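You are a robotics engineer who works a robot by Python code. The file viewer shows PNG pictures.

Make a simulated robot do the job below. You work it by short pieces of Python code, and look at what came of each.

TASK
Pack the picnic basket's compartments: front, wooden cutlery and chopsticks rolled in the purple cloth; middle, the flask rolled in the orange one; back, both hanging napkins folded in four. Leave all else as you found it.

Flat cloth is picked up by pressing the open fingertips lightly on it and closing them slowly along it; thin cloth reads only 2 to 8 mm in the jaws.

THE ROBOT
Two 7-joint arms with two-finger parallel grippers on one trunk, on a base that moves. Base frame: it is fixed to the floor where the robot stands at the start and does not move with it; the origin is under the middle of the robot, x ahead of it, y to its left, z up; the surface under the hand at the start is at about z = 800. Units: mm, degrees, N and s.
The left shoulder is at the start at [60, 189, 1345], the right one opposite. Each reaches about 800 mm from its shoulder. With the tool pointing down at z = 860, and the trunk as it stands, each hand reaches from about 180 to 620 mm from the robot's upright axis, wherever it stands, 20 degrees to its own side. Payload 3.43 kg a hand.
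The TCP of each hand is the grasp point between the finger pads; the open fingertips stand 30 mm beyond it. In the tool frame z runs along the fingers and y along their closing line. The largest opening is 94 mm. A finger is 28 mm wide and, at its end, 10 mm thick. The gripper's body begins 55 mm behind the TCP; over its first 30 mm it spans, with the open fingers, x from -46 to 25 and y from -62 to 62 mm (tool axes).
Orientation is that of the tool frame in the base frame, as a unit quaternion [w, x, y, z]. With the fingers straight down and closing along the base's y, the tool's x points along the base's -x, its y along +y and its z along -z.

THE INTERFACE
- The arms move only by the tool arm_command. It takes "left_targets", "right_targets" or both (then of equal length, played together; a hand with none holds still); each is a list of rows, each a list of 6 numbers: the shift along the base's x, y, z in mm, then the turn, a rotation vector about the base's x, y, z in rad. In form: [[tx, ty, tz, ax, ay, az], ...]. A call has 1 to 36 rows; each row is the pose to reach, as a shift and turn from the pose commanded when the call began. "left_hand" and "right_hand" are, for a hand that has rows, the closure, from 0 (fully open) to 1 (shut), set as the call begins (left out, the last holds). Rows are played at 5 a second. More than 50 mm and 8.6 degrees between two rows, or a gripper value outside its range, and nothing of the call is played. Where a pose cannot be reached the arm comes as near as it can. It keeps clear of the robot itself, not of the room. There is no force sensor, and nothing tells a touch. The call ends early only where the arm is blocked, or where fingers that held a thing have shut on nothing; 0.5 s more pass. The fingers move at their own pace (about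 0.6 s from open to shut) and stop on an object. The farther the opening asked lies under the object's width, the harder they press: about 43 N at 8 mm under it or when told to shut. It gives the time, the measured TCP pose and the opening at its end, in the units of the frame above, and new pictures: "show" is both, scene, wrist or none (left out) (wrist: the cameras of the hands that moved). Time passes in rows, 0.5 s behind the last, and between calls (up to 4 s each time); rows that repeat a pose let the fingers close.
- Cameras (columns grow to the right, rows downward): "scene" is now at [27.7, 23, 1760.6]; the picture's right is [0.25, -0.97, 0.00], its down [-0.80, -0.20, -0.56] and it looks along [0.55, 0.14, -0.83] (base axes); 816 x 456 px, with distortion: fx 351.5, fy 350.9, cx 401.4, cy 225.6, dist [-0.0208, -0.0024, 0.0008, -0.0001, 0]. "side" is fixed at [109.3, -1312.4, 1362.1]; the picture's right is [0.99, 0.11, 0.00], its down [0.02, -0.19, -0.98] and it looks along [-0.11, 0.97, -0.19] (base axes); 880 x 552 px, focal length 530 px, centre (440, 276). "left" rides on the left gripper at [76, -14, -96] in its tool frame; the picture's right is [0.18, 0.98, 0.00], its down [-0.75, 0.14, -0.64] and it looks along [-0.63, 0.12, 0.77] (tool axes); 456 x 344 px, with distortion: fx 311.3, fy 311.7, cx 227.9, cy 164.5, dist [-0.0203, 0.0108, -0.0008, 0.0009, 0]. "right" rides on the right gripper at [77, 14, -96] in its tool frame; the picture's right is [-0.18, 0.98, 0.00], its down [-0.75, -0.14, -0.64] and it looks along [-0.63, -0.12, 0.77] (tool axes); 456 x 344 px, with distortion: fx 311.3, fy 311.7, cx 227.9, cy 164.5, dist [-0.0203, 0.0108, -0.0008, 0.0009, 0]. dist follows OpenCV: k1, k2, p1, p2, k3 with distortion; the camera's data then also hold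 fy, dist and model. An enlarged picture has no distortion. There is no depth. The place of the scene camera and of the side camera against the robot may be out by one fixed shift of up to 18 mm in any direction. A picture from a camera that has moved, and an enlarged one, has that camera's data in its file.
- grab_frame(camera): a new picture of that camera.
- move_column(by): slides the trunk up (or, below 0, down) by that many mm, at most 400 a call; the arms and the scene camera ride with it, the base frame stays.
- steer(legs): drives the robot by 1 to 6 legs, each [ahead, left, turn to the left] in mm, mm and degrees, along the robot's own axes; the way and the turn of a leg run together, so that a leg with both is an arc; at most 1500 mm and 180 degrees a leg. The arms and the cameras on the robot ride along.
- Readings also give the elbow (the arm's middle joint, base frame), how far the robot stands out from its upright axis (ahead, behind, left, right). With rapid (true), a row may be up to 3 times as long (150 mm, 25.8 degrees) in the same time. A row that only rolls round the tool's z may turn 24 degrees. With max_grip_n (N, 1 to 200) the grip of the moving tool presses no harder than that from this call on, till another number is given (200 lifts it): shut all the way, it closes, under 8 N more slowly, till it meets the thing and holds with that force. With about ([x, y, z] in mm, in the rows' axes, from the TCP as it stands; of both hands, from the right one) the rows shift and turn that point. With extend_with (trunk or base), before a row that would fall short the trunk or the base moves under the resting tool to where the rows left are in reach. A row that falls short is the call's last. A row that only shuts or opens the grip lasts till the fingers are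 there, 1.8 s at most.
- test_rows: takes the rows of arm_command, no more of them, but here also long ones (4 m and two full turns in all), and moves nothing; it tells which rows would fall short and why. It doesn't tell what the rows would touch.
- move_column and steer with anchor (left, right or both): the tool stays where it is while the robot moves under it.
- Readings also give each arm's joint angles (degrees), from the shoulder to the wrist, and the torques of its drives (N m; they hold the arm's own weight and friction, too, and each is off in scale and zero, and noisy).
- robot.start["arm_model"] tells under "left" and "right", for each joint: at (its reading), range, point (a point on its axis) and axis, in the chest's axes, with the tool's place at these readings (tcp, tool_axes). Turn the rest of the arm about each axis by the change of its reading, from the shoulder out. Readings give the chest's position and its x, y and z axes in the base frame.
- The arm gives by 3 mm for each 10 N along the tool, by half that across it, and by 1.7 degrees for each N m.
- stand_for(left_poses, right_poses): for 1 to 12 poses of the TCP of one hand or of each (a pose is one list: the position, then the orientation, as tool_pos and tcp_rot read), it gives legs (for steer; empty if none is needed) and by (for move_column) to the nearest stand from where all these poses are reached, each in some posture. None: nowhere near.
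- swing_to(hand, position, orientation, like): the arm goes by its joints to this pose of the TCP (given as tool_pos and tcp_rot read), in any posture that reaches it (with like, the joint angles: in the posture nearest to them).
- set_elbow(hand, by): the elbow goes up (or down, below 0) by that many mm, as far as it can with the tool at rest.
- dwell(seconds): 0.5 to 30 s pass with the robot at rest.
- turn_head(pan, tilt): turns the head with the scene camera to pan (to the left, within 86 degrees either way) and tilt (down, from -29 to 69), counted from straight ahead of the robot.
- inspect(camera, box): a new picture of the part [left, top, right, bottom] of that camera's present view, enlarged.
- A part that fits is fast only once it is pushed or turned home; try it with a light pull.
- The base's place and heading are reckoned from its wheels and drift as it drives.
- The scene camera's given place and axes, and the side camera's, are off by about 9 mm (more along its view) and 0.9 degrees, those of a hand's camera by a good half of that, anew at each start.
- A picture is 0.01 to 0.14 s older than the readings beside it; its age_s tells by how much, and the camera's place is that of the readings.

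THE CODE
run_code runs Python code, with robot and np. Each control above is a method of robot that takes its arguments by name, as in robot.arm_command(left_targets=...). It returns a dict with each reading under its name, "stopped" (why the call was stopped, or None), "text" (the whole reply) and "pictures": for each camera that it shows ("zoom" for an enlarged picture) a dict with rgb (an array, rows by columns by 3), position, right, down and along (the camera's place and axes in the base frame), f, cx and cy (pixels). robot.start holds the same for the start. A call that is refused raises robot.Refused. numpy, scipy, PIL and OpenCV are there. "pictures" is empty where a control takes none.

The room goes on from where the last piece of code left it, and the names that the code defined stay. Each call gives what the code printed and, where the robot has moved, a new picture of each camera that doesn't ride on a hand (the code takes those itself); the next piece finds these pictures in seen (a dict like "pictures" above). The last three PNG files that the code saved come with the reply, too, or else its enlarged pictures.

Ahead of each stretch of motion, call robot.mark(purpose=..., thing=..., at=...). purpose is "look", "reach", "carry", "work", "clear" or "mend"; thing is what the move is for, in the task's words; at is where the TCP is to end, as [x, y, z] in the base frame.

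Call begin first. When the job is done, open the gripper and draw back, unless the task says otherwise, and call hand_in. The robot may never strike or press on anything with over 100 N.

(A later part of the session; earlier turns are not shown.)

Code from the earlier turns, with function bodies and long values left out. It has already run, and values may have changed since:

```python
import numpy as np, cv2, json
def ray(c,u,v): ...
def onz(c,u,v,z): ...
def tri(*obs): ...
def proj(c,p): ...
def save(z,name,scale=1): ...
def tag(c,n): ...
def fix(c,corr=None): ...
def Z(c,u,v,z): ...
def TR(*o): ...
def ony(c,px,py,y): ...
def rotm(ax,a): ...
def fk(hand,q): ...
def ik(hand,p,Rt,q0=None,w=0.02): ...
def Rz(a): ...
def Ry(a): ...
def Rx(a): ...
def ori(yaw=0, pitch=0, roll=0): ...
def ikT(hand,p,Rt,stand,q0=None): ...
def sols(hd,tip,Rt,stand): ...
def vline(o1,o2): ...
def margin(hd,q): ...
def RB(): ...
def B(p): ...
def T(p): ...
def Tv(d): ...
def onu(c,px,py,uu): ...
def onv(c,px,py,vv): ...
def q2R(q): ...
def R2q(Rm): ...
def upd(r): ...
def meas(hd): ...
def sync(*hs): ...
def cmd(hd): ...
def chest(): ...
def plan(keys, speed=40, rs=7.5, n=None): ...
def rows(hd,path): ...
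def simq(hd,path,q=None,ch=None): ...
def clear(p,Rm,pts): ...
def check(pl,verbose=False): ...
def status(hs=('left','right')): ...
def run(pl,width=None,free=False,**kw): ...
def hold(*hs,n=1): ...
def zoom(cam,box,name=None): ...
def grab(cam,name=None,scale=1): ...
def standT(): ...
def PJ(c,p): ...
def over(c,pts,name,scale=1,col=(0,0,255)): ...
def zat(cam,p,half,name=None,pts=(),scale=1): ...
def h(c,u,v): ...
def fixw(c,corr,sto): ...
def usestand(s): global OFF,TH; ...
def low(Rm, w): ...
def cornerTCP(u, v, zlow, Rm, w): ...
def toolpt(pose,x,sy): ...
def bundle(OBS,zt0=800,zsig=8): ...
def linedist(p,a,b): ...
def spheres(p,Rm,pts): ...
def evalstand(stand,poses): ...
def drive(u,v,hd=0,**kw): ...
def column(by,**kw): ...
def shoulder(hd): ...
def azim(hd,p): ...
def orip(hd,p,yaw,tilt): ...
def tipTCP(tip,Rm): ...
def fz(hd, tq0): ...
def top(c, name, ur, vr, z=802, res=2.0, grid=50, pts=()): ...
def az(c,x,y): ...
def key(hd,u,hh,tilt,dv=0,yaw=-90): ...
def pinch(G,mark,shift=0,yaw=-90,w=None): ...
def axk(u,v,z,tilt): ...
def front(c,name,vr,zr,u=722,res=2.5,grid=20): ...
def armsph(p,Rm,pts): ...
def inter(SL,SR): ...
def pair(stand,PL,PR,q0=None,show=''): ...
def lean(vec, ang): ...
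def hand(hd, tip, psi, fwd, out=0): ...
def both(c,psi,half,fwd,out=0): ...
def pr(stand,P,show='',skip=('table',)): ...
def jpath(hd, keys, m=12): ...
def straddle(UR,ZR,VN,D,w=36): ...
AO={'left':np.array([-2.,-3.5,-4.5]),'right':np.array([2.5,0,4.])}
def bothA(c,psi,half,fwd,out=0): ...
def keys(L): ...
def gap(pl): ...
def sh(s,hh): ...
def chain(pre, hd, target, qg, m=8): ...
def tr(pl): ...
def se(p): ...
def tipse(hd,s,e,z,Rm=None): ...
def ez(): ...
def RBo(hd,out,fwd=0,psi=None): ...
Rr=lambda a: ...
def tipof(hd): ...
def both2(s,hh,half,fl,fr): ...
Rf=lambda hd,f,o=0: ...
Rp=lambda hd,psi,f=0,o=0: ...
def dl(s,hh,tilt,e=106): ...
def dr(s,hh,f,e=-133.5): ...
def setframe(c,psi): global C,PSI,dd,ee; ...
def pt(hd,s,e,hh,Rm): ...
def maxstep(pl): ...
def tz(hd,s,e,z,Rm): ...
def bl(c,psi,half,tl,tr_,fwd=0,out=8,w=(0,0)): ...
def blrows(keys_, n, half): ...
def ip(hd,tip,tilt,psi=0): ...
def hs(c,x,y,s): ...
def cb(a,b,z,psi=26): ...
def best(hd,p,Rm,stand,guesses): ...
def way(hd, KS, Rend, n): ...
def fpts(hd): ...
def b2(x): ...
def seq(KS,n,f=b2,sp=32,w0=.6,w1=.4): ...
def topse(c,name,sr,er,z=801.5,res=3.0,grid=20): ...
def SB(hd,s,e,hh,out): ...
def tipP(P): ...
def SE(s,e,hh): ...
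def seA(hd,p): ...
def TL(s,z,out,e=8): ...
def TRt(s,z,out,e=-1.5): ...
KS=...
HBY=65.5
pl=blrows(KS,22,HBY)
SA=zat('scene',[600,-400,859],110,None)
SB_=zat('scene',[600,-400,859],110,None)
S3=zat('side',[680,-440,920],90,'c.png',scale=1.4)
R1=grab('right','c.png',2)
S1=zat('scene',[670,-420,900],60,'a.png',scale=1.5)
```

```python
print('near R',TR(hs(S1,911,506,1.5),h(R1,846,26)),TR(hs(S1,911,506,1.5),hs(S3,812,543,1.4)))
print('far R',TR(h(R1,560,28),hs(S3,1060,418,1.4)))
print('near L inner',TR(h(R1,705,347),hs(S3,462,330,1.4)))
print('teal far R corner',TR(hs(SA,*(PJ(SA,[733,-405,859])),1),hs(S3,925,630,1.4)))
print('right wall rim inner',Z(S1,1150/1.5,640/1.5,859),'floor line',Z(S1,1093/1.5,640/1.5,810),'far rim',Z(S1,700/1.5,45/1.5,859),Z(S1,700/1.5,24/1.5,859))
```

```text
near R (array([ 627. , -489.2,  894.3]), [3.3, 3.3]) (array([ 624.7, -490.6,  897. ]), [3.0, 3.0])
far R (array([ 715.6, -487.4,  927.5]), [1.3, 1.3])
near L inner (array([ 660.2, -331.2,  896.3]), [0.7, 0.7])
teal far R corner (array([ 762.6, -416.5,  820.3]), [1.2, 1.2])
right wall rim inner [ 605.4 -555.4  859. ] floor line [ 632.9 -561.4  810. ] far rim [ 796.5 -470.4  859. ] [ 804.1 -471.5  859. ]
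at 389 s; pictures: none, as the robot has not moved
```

```python
c1=(tipof('left')-AO['left']+tipof('right')-AO['right'])/2;print(c1)
VC=-464
K1=[[*c1,-.5,48,48,48,8,.4,.6],[705,-452,1016,0,50,50,50,8,.5,.7],[760,VC,992,0,53,53,53,7,.6,.9],[786,VC,972,0,55,55,55,6,.6,1],[790,VC,956,0,55,55,55,6,.6,1]]
pl=blrows(K1,10,HBY);check(pl,True);gap(pl);print(maxstep(pl))
if tr(pl).startswith('every') and maxstep(pl)[0]<8.5:
    robot.mark(purpose='carry',thing='yellow napkin',at=B(pl['right'][-1][0]).tolist())
    run(pl)
    R1=grab('right','c.png',2);S1=zat('scene',[740,-450,860],60,'a.png',scale=1.5);S3=zat('side',[740,-450,880],80,'b.png',scale=1.4)
```

```text
[ 649.1 -415.7 1031.8]
left 10 rows; err 0.0 end q [-22.8  70.6  -0.1  80.   37.9 -27.9 -96.8] max dq [0.9 4.2 1.4 4.6 3.3 1.6 4.3] {}
    [ 637.1 -352.6 1045.6] [-25.8  40.4   8.5 114.5  21.9 -31.7 -74.8] 0.0
    [ 652.9 -365.2 1041.2] [-26.1  43.7   7.1 110.2  24.9 -30.  -77.8] 0.0
    [ 669.2 -375.5 1035.8] [-26.   47.    5.7 106.   27.8 -28.8 -81.2] 0.0
    [ 686.1 -382.6 1029.7] [-25.7  50.4   4.5 101.9  30.3 -28.  -84.6] 0.0
    [ 704.  -388.6 1022.4] [-25.4  54.2   3.1  97.5  33.6 -27.5 -88.9] 0.0
    [ 722.2 -393.1 1013.6] [-25.   58.2   1.8  93.   36.8 -27.3 -93.2] 0.0
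    [ 739.5 -394.5 1003.6] [-24.2  62.1   0.9  88.7  38.  -27.3 -95.4] 0.0
    [ 756.7 -394.8  991. ] [-23.3  66.3   0.1  84.1  38.5 -27.7 -96.9] 0.0
    [ 763.5 -394.9  977.7] [-22.9  69.1  -0.2  81.3  38.2 -27.7 -97.1] 0.0
    [ 764.8 -394.9  969.2] [-22.8  70.6  -0.1  80.   37.9 -27.9 -96.8] 0.0
right 10 rows; err 0.0 end q [  1.   73.4  -4.4  78.8 -44.1 -27.9 -59.1] max dq [1.4 4.6 1.3 5.4 3.7 1.2 3.7] {}
    [ 638.4 -490.9 1053.8] [ -2.2  42.2   3.9 116.1 -23.5 -31.4 -79.1] 0.0
    [ 654.8 -503.4 1049.4] [ -0.8  45.2   2.7 112.1 -27.  -30.2 -76.7] 0.0
    [ 671.5 -513.6 1044. ] [  0.2  48.5   1.5 107.9 -30.7 -29.2 -73.8] 0.0
    [ 688.7 -520.7 1037.8] [  0.9  52.    0.3 103.6 -34.2 -28.5 -70.7] 0.0
    [ 706.8 -526.6 1030.5] [  1.3  55.8  -0.9  98.9 -38.  -28.1 -67. ] 0.0
    [ 725.2 -531.  1021.7] [  1.6  60.   -2.2  93.8 -41.4 -27.8 -63.3] 0.0
    [ 742.6 -532.4 1011.6] [  1.6  64.2  -3.2  88.8 -43.6 -27.8 -60.6] 0.0
    [ 759.9 -532.6  998.9] [  1.2  68.9  -4.1  83.4 -44.2 -28.  -59.2] 0.0
    [ 766.7 -532.6  985.7] [  1.   71.9  -4.4  80.2 -44.4 -27.8 -58.8] 0.0
    [ 768.1 -532.6  977.1] [  1.   73.4  -4.4  78.8 -44.1 -27.9 -59.1] 0.0
every row is in reach
gap [74 73 73 73 72 72 72 72 71 71]
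(np.float64(1.7597389112702106), np.float64(21.479230554936798))
left at [ 763.6 -395.1  969.1] err [-1.2 -0.2 -0.1] [-0.   0.2 -0. ] w 2.3 q [-22.9, 69.2, 1.4, 80.2, 37.4, -28.1, -96.2] tq [0.05, -14.96, -7.72, -3.8, -0.1, -0.86, -0.08]
right at [ 767.9 -534.1  976.6] err [-0.2 -1.5 -0.5] [0.1 0.1 0.1] w 1.9 q [1.1, 72.2, -2.7, 78.6, -44.1, -28.1, -59.2] tq [0.02, -18.71, -10.22, -4.56, 0.26, -0.88, 0.04]
at 392 s; pictures: scene, side, c.png, a.png, b.png
```

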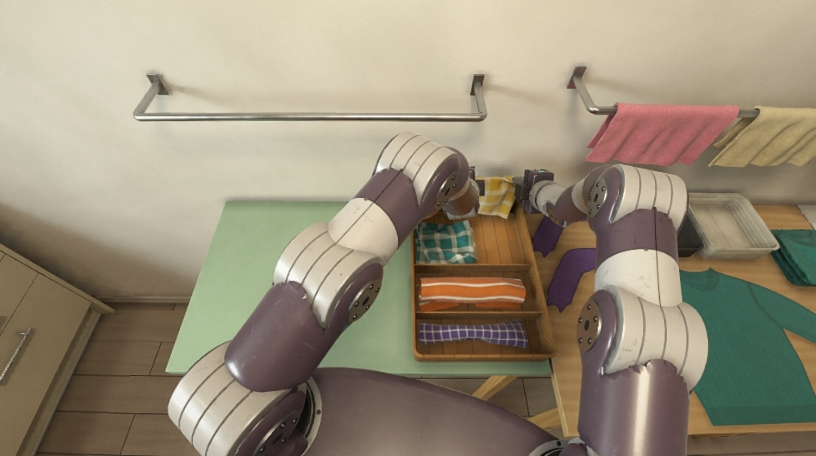

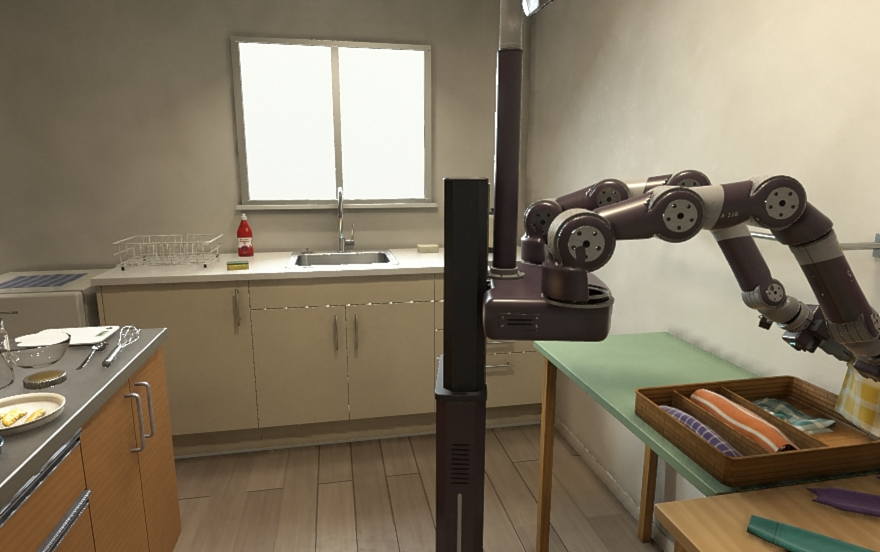

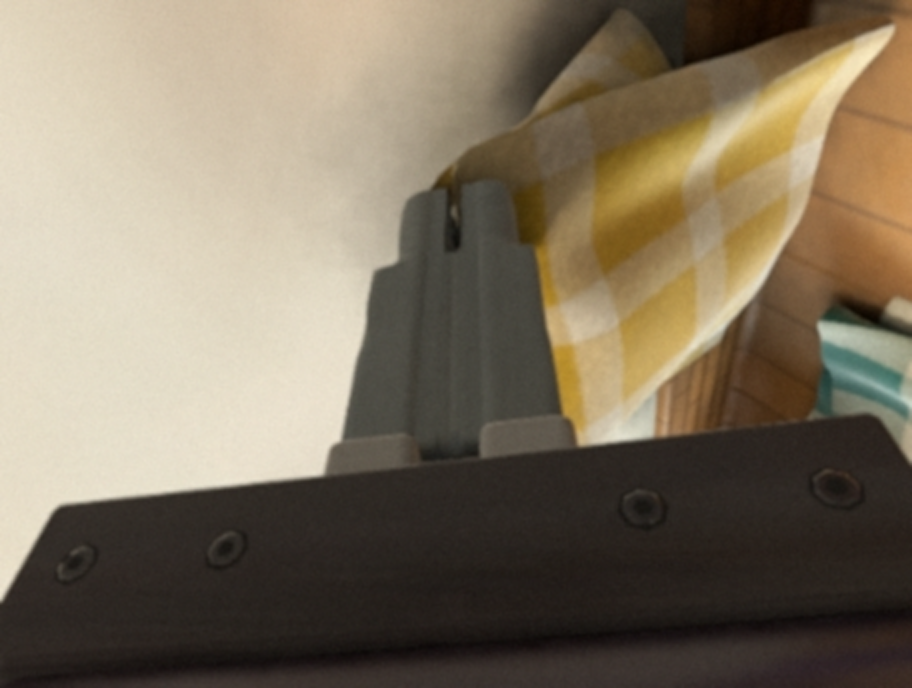

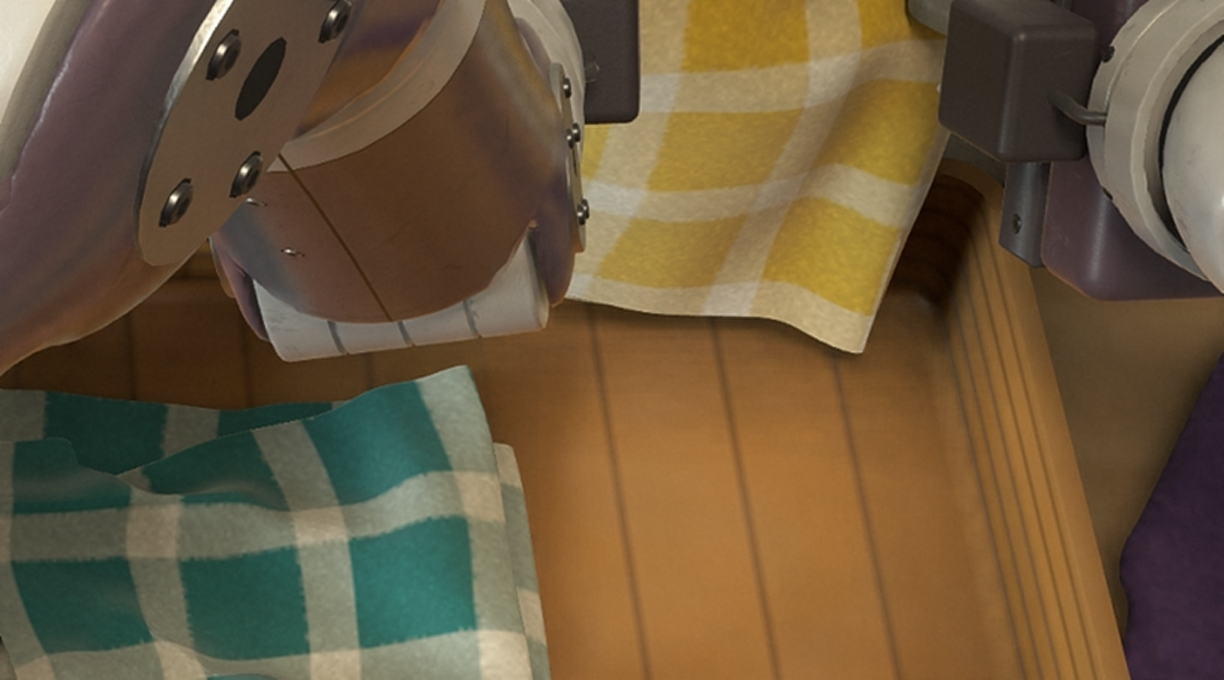

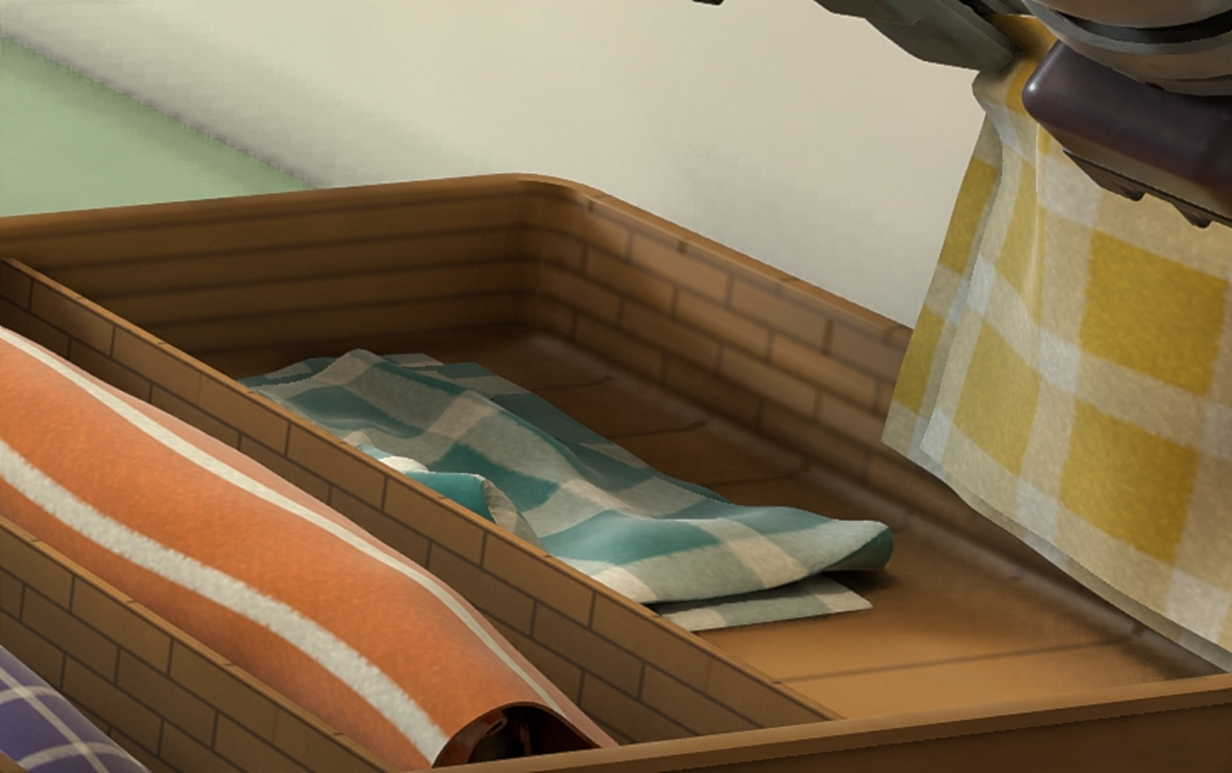

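```python
K2=[[790,VC,956,0,55,55,55,6,.6,1],[784,VC,947,0,55,55,55,6,.6,1],[768,VC,943,0,55,55,55,6,.5,.8],[742,VC,931,0,52,52,52,6,.3,.4],[713,VC,904,0,44,44,44,6,0,0],[679,VC,871,0,30,30,30,6,0,0],[651,VC,847,0,17,17,17,6,0,0],[639,VC,837,0,10,10,10,6,0,0]]
def fb(x): return bl(x[:3],x[3],HBY,x[4],x[5],x[6],x[7],(float(np.clip(x[8],0,1)),float(np.clip(x[9],0,1))))
plA=seq(K2[:5],8,f=fb,sp=20,w1=.6)
check(plA,True);print(maxstep(plA))
if tr(plA).startswith('every') and maxstep(plA)[0]<8.5:
    robot.mark(purpose='carry',thing='yellow napkin',at=B(fb(K2[-1])['right'][0]).tolist())
    run(plA)
    R1=grab('right','c.png',2);L1=grab('left','a.png',2);S3=zat('side',[740,-450,880],80,'b.png',scale=1.4)
```

```text
t 4.5
left 8 rows; err 0.0 end q [-20.8  65.5   7.7  87.8   0.  -25.2 -54.2] max dq [0.6 1.7 1.8 2.5 6.3 2.  7.4] {}
    [ 760.8 -394.9  961.9] [-23.   70.2   1.8  79.7  36.6 -28.9 -95.1] 0.0
    [ 750.  -394.3  957.7] [-23.3  69.    3.3  81.7  32.6 -30.4 -90.1] 0.0
    [ 737.6 -393.2  954.3] [-23.2  67.3   5.1  84.1  26.3 -31.8 -82.7] 0.0
    [ 726.1 -392.3  949.3] [-22.8  66.1   6.4  86.   20.8 -31.5 -76.3] 0.0
    [ 715.5 -391.4  943. ] [-22.3  65.2   7.3  87.3  15.1 -30.7 -70. ] 0.0
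    [ 706.  -390.6  935. ] [-21.7  64.9   7.8  88.    9.1 -29.1 -63.6] 0.0
    [ 698.9 -390.1  927.4] [-21.2  65.1   7.9  88.1   4.1 -27.  -58.4] 0.0
    [ 694.1 -389.8  921.1] [-20.8  65.5   7.7  87.8   0.  -25.2 -54.2] 0.0
right 8 rows; err 0.0 end q [  -4.5   65.7    4.5   90.5    0.1  -24.8 -100.6] max dq [1.1 2.3 2.1 3.4 8.8 2.1 8.7] {}
    [ 764.1 -532.6  969.8] [  1.   72.7  -2.1  78.6 -42.3 -28.8 -61.1] 0.0
    [ 753.  -531.9  965.7] [  0.7  71.   -0.4  81.4 -36.4 -30.3 -67.4] 0.0
    [ 740.2 -530.6  962.3] [ -0.2  68.8   1.7  84.8 -27.5 -31.6 -76.1] 0.0
    [ 728.2 -529.1  957.4] [ -1.3  67.    3.1  87.4 -19.8 -31.3 -83.2] 0.0
    [ 717.3 -527.9  951.2] [ -2.4  65.9   4.   89.2 -13.2 -30.6 -89.1] 0.0
    [ 707.3 -526.8  943.4] [ -3.3  65.4   4.5  90.3  -7.4 -28.9 -94.1] 0.0
    [ 700.  -526.1  935.8] [ -4.   65.4   4.6  90.6  -3.1 -26.8 -97.9] 0.0
    [ 695.  -525.7  929.6] [  -4.5   65.7    4.5   90.5    0.1  -24.8 -100.6] 0.0
every row is in reach
(np.float64(3.7162605874264893), np.float64(13.362689669080225))
left at [ 693.3 -388.6  921.4] err [-0.8  1.2  0.3] [ 0.2 -0.1  0.2] w 2.3 q [-21.0, 64.5, 9.0, 87.6, 0.9, -25.2, -55.0] tq [-0.25, -13.8, -6.89, -2.89, 0.08, -0.74, -0.07]
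right at [ 694.5 -526.9  929.7] err [-0.5 -1.2  0.1] [ 0.1  0.1 -0.1] w 1.9 q [-4.2, 64.7, 6.0, 90.0, -0.6, -24.7, -100.1] tq [0.08, -16.64, -9.23, -3.51, 0.08, -0.78, -0.02]
at 394 s; pictures: scene, side, c.png, a.png, b.png
```

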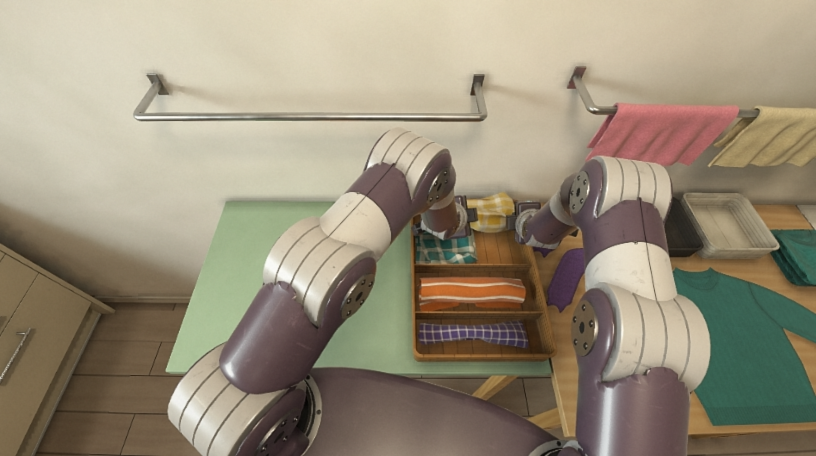

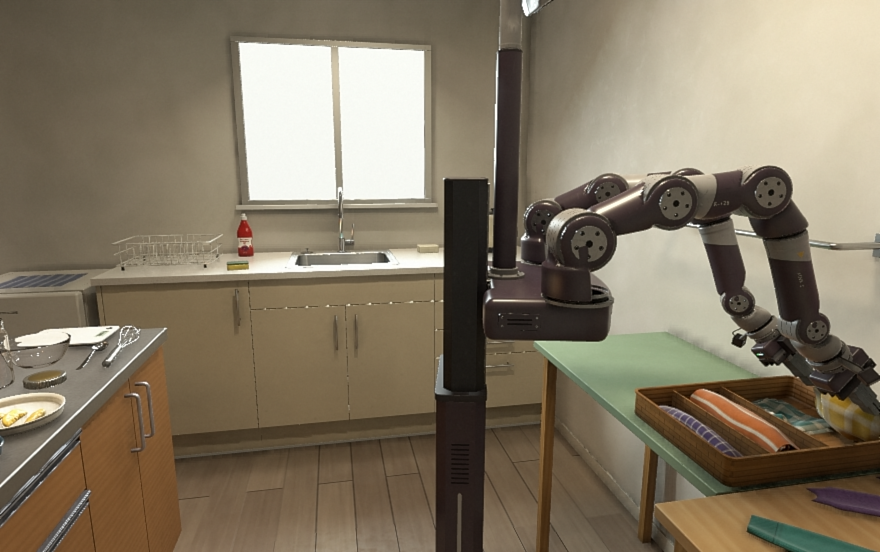

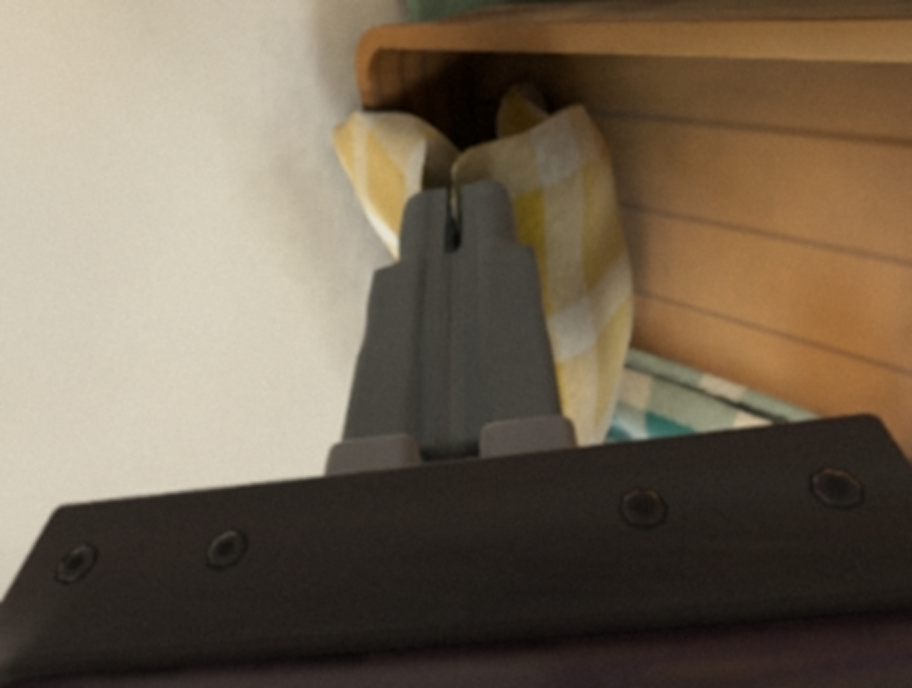

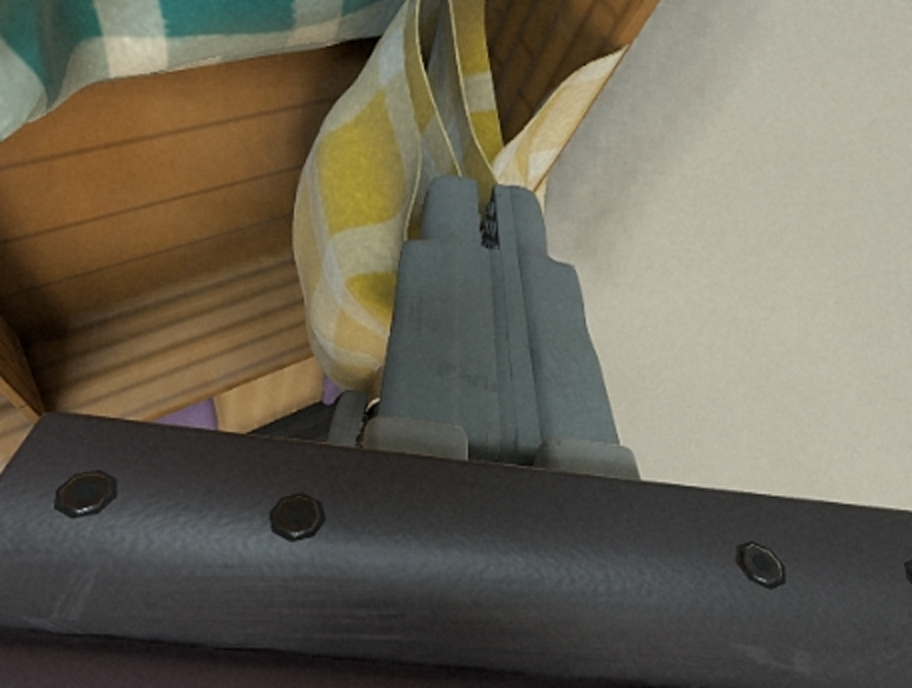

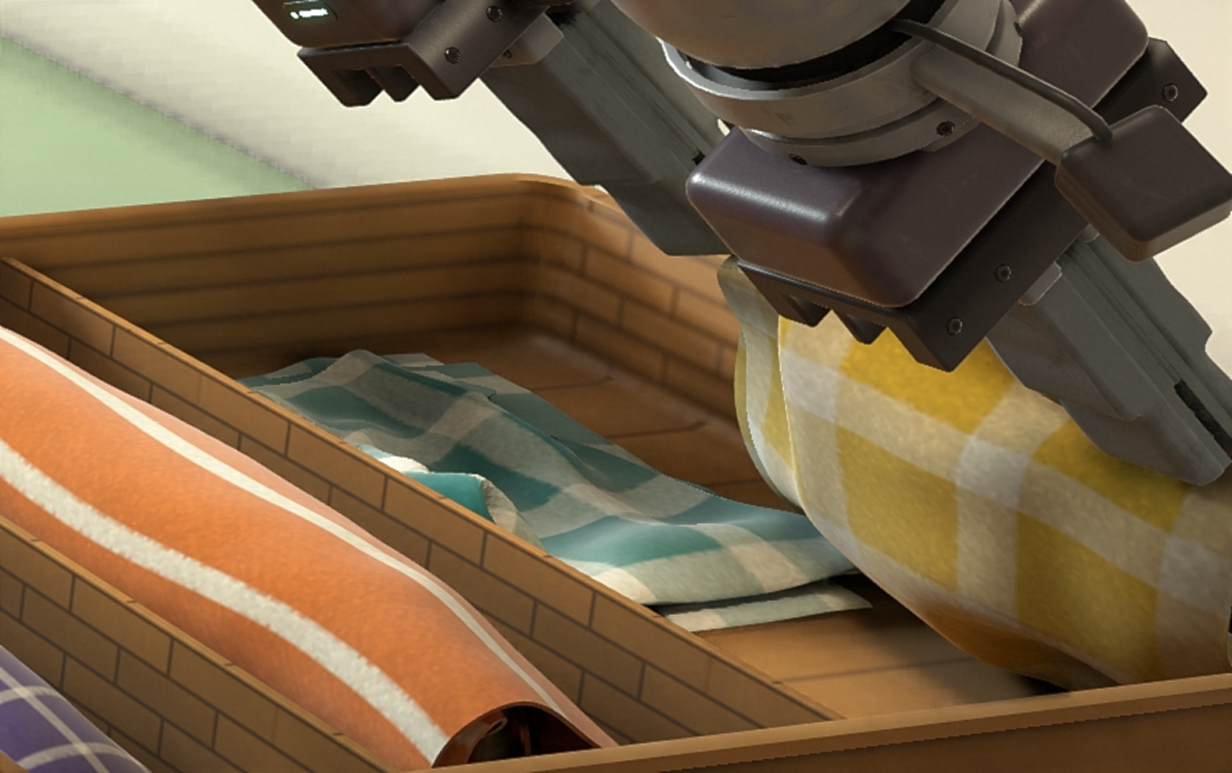

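```python
plB=seq(K2[4:],9,f=fb,sp=20)
check(plB,True);print(maxstep(plB))
if tr(plB).startswith('every') and maxstep(plB)[0]<8.5:
    robot.mark(purpose='carry',thing='yellow napkin',at=B(plB['right'][-1][0]).tolist())
    run(plB)
    R1=grab('right','c.png',2);L1=grab('left','a.png',2);S3=zat('side',[740,-450,860],80,'b.png',scale=1.4)
```

```text
t 5.2
left 9 rows; err 0.0 end q [-25.4  76.8   0.1  70.6   0.   22.4 -49.6] max dq [0.6 2.2 1.4 3.  0.9 6.6 1.2] {'basket': 42}
    [ 688.3 -390.3  915.3] [-21.2  65.3   8.4  86.6   0.  -21.9 -53.8] 0.0
    [ 679.1 -391.2  906.1] [-21.8  66.1   7.6  85.7  -0.  -16.5 -53.2] 0.0
    [ 670.3 -392.2  897.5] [-22.4  67.    6.7  84.3  -0.  -10.9 -52.5] 0.0
    [ 662.  -393.2  889.5] [-23.   68.2   5.7  82.7  -0.   -5.  -51.9] 0.0
    [ 653.9 -394.4  882. ] [-23.7  69.7   4.6  80.6   0.2   1.  -51.6] 0.0
    [ 646.3 -395.6  875.1] [-24.3  71.5   3.3  78.1   0.    7.3 -50.7] 0.0
    [ 639.7 -396.9  868.7] [-24.8  73.6   2.   75.1   0.   14.  -50.2] 0.0
    [ 635.1 -398.1  864.2] [-25.2  75.6   0.7  72.2   0.   19.5 -49.8] 0.0
    [ 633.  -398.6  862. ] [-25.4  76.8   0.1  70.6   0.   22.4 -49.6] 0.0
right 9 rows; err 0.1 end q [  -3.    74.7   -2.2   78.1   -0.2   19.3 -101.9] max dq [0.2 2.  2.6 2.5 4.1 6.2 3.9] {'basket': 50}
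    [ 689.4 -525.8  923.8] [  -4.4   65.2    5.6   89.4    0.1  -21.7 -100.8] 0.0
    [ 680.3 -526.1  914.6] [  -4.2   65.6    5.1   88.9    0.1  -16.7 -101. ] 0.0
    [ 671.8 -526.4  906. ] [  -4.    66.3    4.4   88.     0.2  -11.5 -101.3] 0.0
    [ 663.7 -526.7  898. ] [  -3.8   67.2    3.6   86.8    0.4   -6.  -101.7] 0.0
    [ 655.9 -527.1  890.5] [  -3.6   69.2    1.    86.3    3.5   -0.6 -105. ] 0.1
    [ 648.8 -527.5  883.6] [  -3.4   70.5    0.2   84.3   -0.5    5.3 -101.1] 0.0
    [ 642.5 -527.9  877.2] [  -3.2   72.2   -0.8   81.8   -0.3   11.5 -101.6] 0.0
    [ 638.3 -528.2  872.7] [  -3.1   73.8   -1.7   79.5   -0.2   16.7 -101.8] 0.0
    [ 636.4 -528.4  870.5] [  -3.    74.7   -2.2   78.1   -0.2   19.3 -101.9] 0.0
every row is in reach
(np.float64(4.3702609862327515), np.float64(13.064904268574416))
left at [ 632.1 -398.4  862.5] err [-1.   0.2  0.5] [-0.1  0.2  0.1] w 2.3 q [-25.5, 76.0, 0.7, 71.1, 0.2, 22.2, -49.6] tq [-0.47, -14.74, -7.18, -3.2, 0.0, -0.18, -0.04]
right at [ 636.2 -529.5  870.5] err [-0.2 -1.1 -0. ] [-0.1 -0.1 -0.1] w 1.9 q [-2.8, 73.2, 0.1, 77.5, -0.3, 18.8, -101.9] tq [-0.17, -16.85, -9.54, -3.81, -0.07, -0.13, 0.05]
at 397 s; pictures: scene, side, c.png, a.png, b.png
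```

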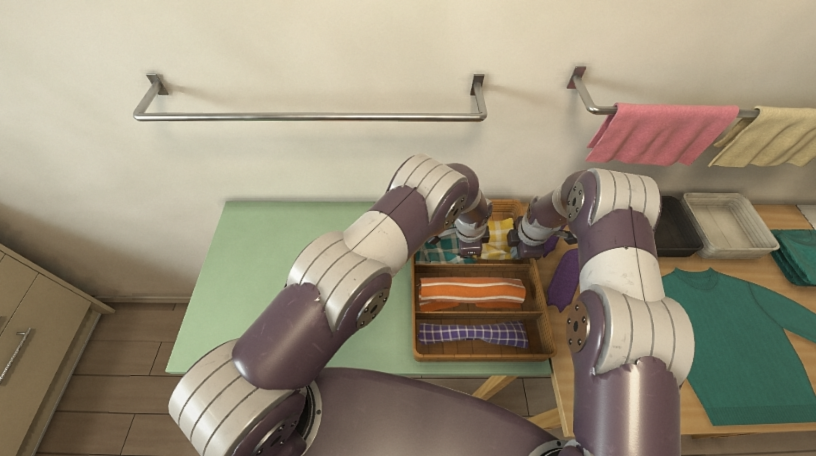

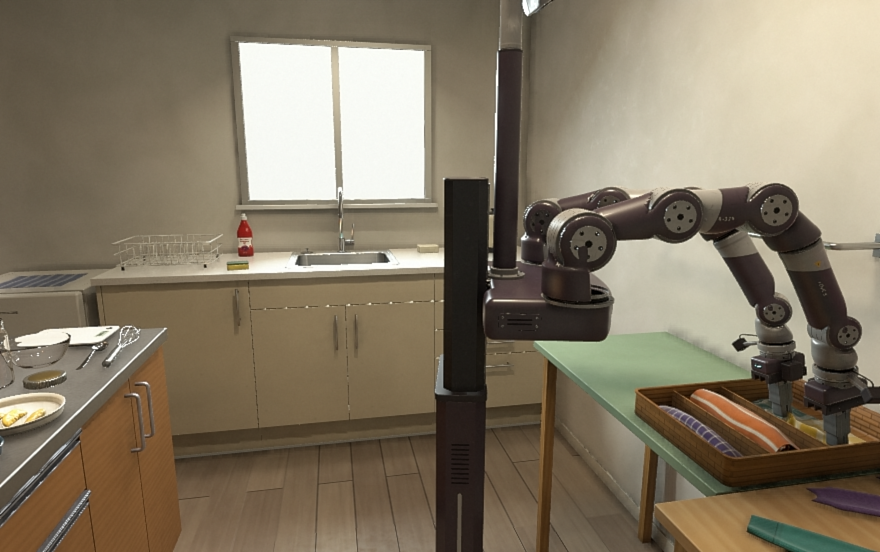

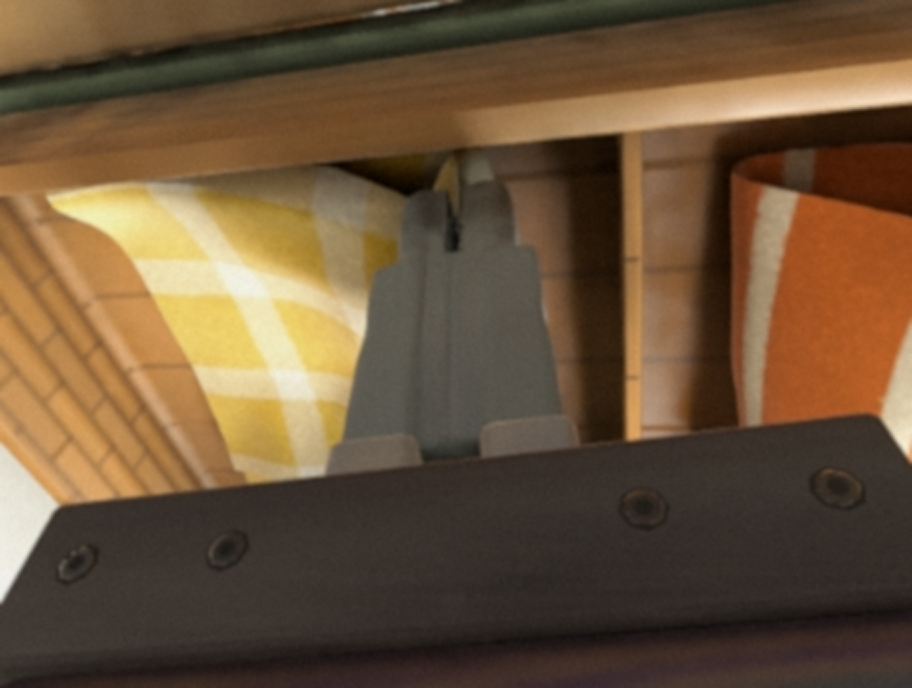

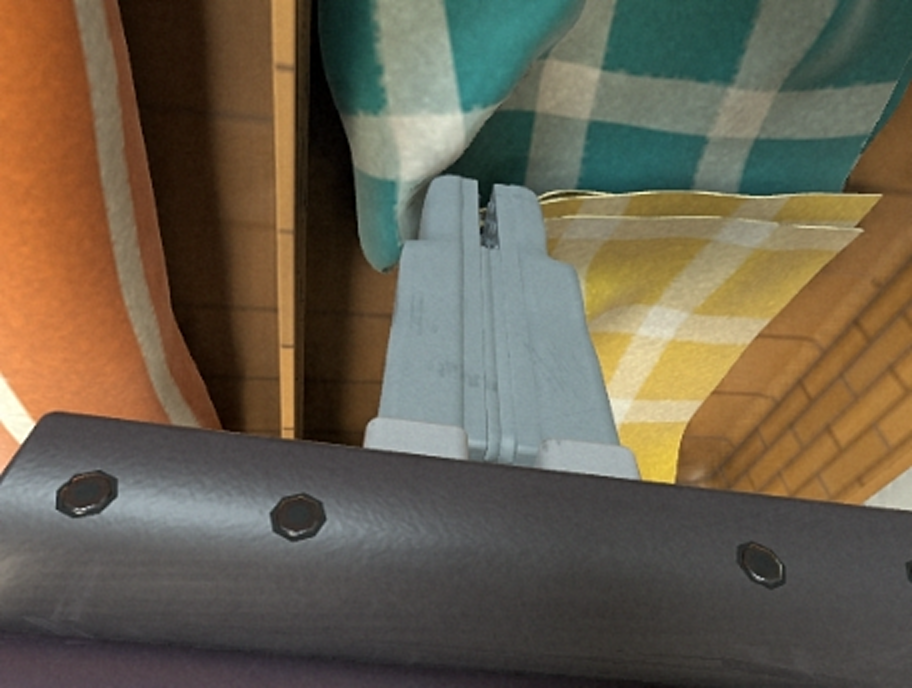

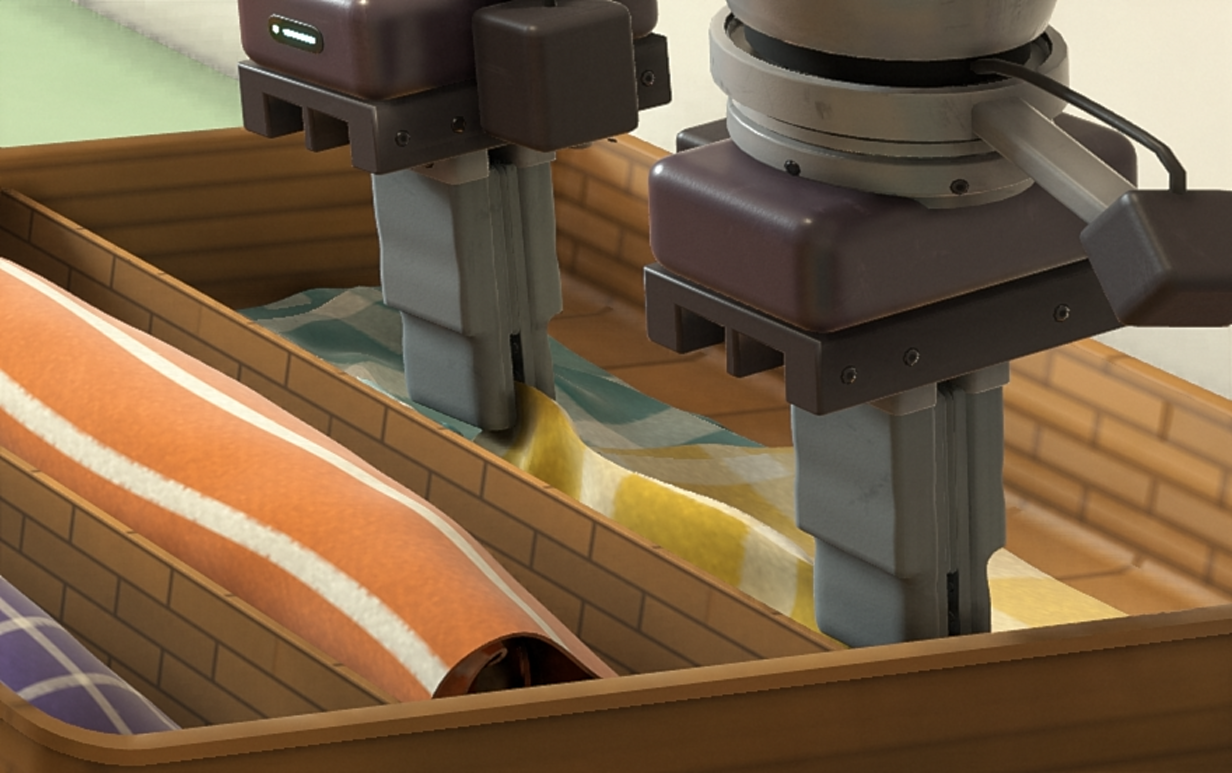

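```python
RL=[[636,VC,836,0,10,10,10,6,0,0],[631,VC,840,0,9,9,9,6,0,0],[626,VC,850,0,8,8,8,6,0,0],[620,VC,866,0,8,8,8,6,0,0],[614,VC,892,0,8,8,8,6,0,0],[610,VC,918,0,8,8,8,6,0,0]]
pl=keys([fb(x) for x in RL]);check(pl)
if tr(pl).startswith('every') and maxstep(pl)[0]<8.5:
    robot.mark(purpose='clear',thing='yellow napkin',at=B(pl['right'][-1][0]).tolist())
    run(pl,width={'left':15,'right':15})
    R1=grab('right','c.png',2);L1=grab('left','a.png',2);S3=zat('side',[700,-450,840],80,'b.png',scale=1.4)
```

```text
left 6 rows; err 0.0 end q [-27.5  62.    0.8  83.1   0.   26.  -47.4] max dq [0.4 4.6 0.4 3.9 0.2 1.5 0.4] {'basket': 41}
right 6 rows; err 0.0 end q [  -2.3   58.6    0.2   90.4   -0.2   22.7 -102.6] max dq [0.1 4.6 0.4 4.  0.1 1.4 0.2] {'basket': 49}
every row is in reach
left at [ 604.  -399.   943.3] err [-0.9  0.1  0.1] [ 0.2  0.2 -0. ] w 15.2 q [-27.7, 61.5, 1.6, 82.7, -0.3, 26.4, -47.0] tq [-0.34, -13.33, -7.2, -3.69, 0.06, -0.08, -0.07]
right at [ 607.5 -530.   952.4] err [-1.  -1.4  0.7] [-0.1 -0.2  0.1] w 14.8 q [-2.0, 57.7, 1.3, 90.5, 0.0, 22.2, -103.0] tq [-0.01, -16.4, -9.39, -3.6, -0.06, -0.12, -0.02]
at 399 s; pictures: scene, side, c.png, a.png, b.png
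```

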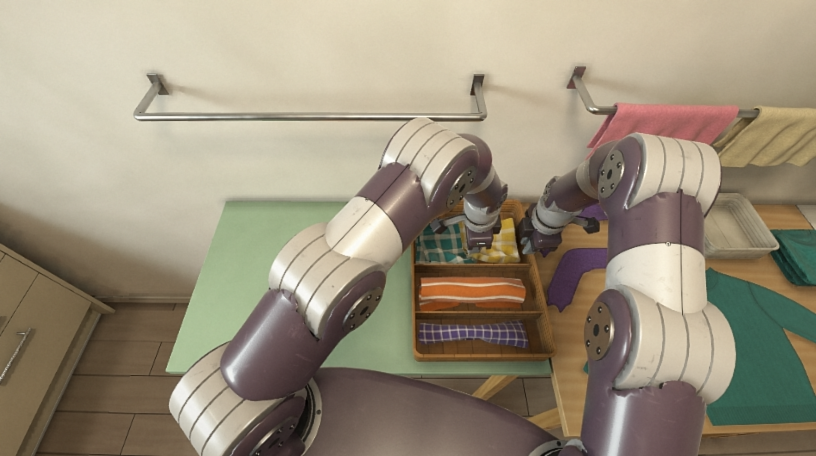

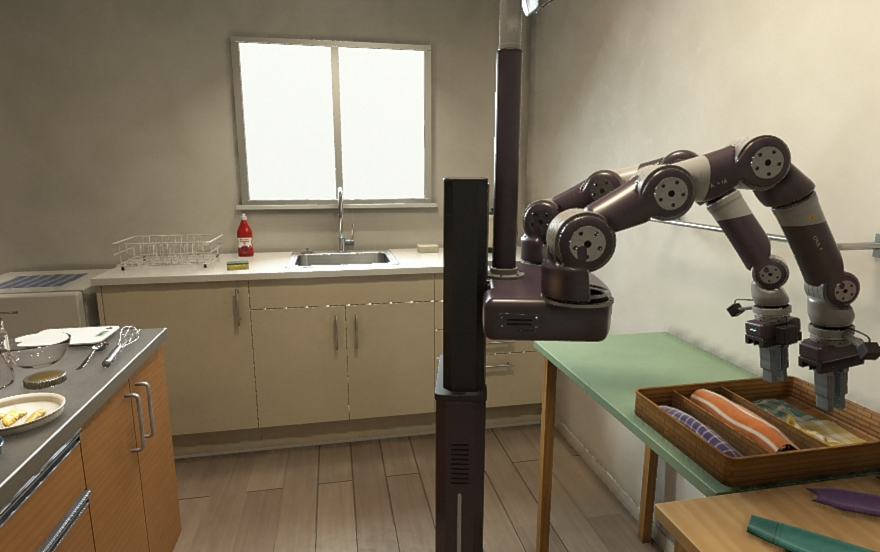

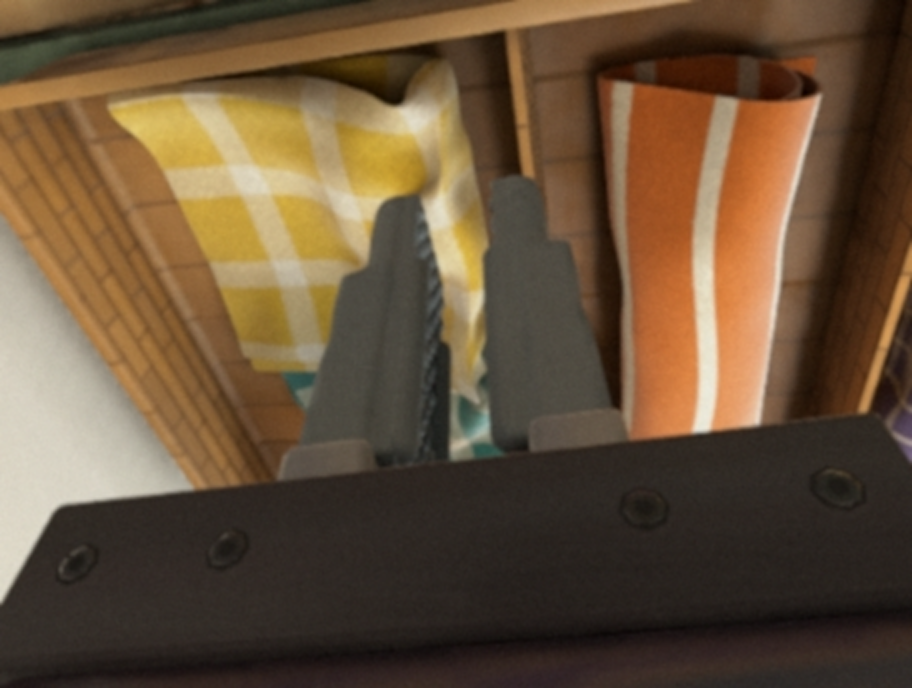

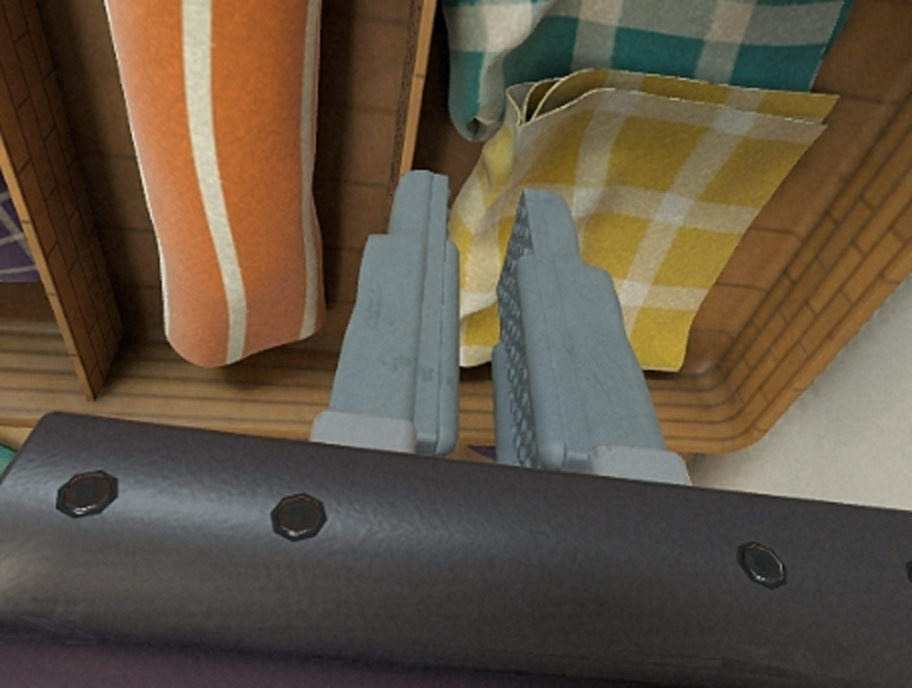

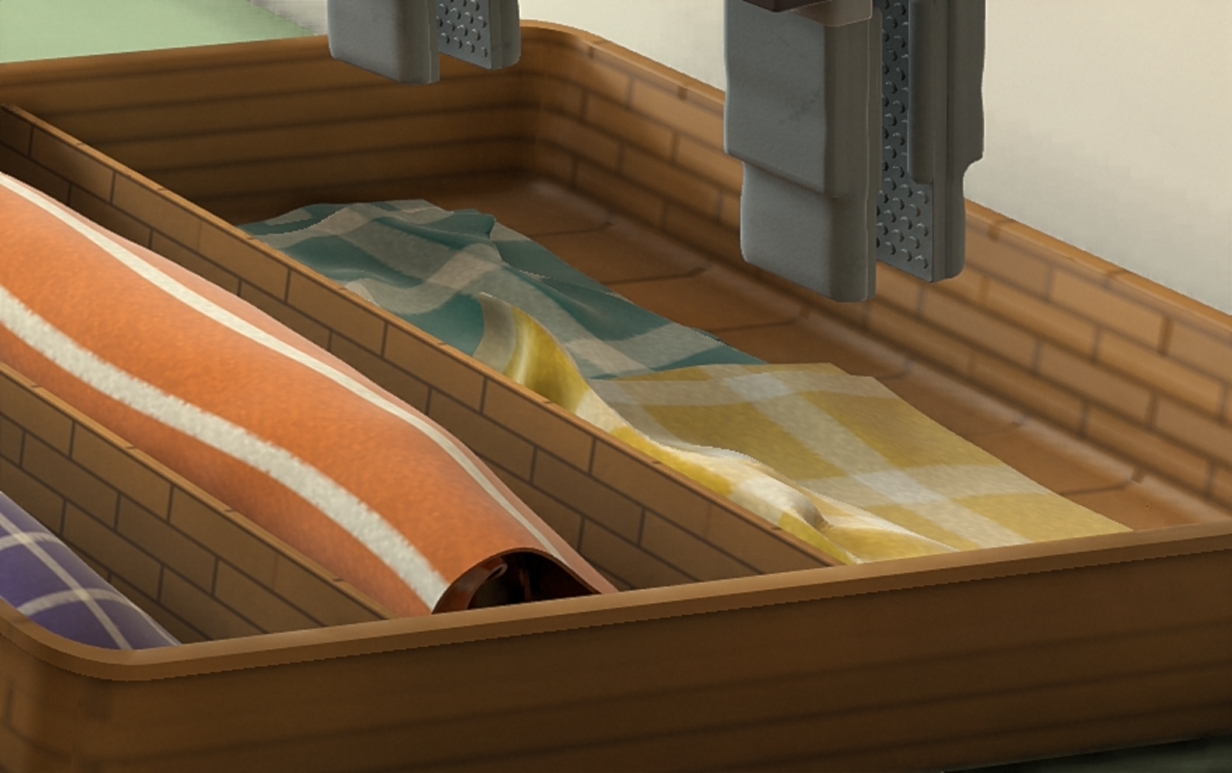

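```python
pl=plan({'left':[ip('left',[570,-320,965],5,0),ip('left',[535,-175,1000],0,0)],'right':[ip('right',[560,-555,972],5,-4),ip('right',[490,-605,1005],0,-12)]},speed=36)
check(pl);gap(pl);print(maxstep(pl))
if tr(pl).startswith('every') and maxstep(pl)[0]<8.5:
    robot.mark(purpose='clear',thing='picnic basket',at=B(pl['right'][-1][0]).tolist())
    run(pl,width={'left':94,'right':94})
    S1=zat('scene',[700,-405,820],72,'a.png',scale=1.6);S2=zat('scene',[490,-405,830],85,'b.png',scale=1.6);top(S1,'c.png',(590,810),(-570,-240),z=815,res=3.5,grid=20)
```

```text
left 9 rows; err 0.0 end q [ -6.3  29.    8.8 122.6   0.2  19.5 -68.9] max dq [3.9 5.9 1.3 7.  0.4 1.4 3.8] {}
right 9 rows; err 0.0 end q [  12.2   39.5    1.5  108.    -0.1   30.9 -105.2] max dq [2.2 3.9 0.2 3.8 0.2 1.3 0.5] {}
every row is in reach
gap [ 57  89 123 160 199 236 261 262 262]
(np.float64(2.043980946725444), np.float64(33.527494866074086))
left at [ 534.  -174.1 1030.3] err [-1.   0.9  0.3] [-0.3  0.1 -0. ] w 93.9 q [-6.3, 27.7, 10.5, 121.9, 0.7, 19.7, -69.5] tq [-0.53, -8.64, -5.59, -2.58, 0.0, 0.1, -0.07]
right at [ 489.2 -606.1 1035.1] err [-0.8 -1.1  0.1] [ 0.1 -0.4  0.1] w 93.5 q [12.7, 38.7, 2.6, 107.7, 0.4, 30.7, -106.1] tq [-0.68, -13.12, -8.41, -3.77, -0.09, 0.04, 0.1]
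at 401 s; pictures: scene, side, a.png, b.png, c.png
```

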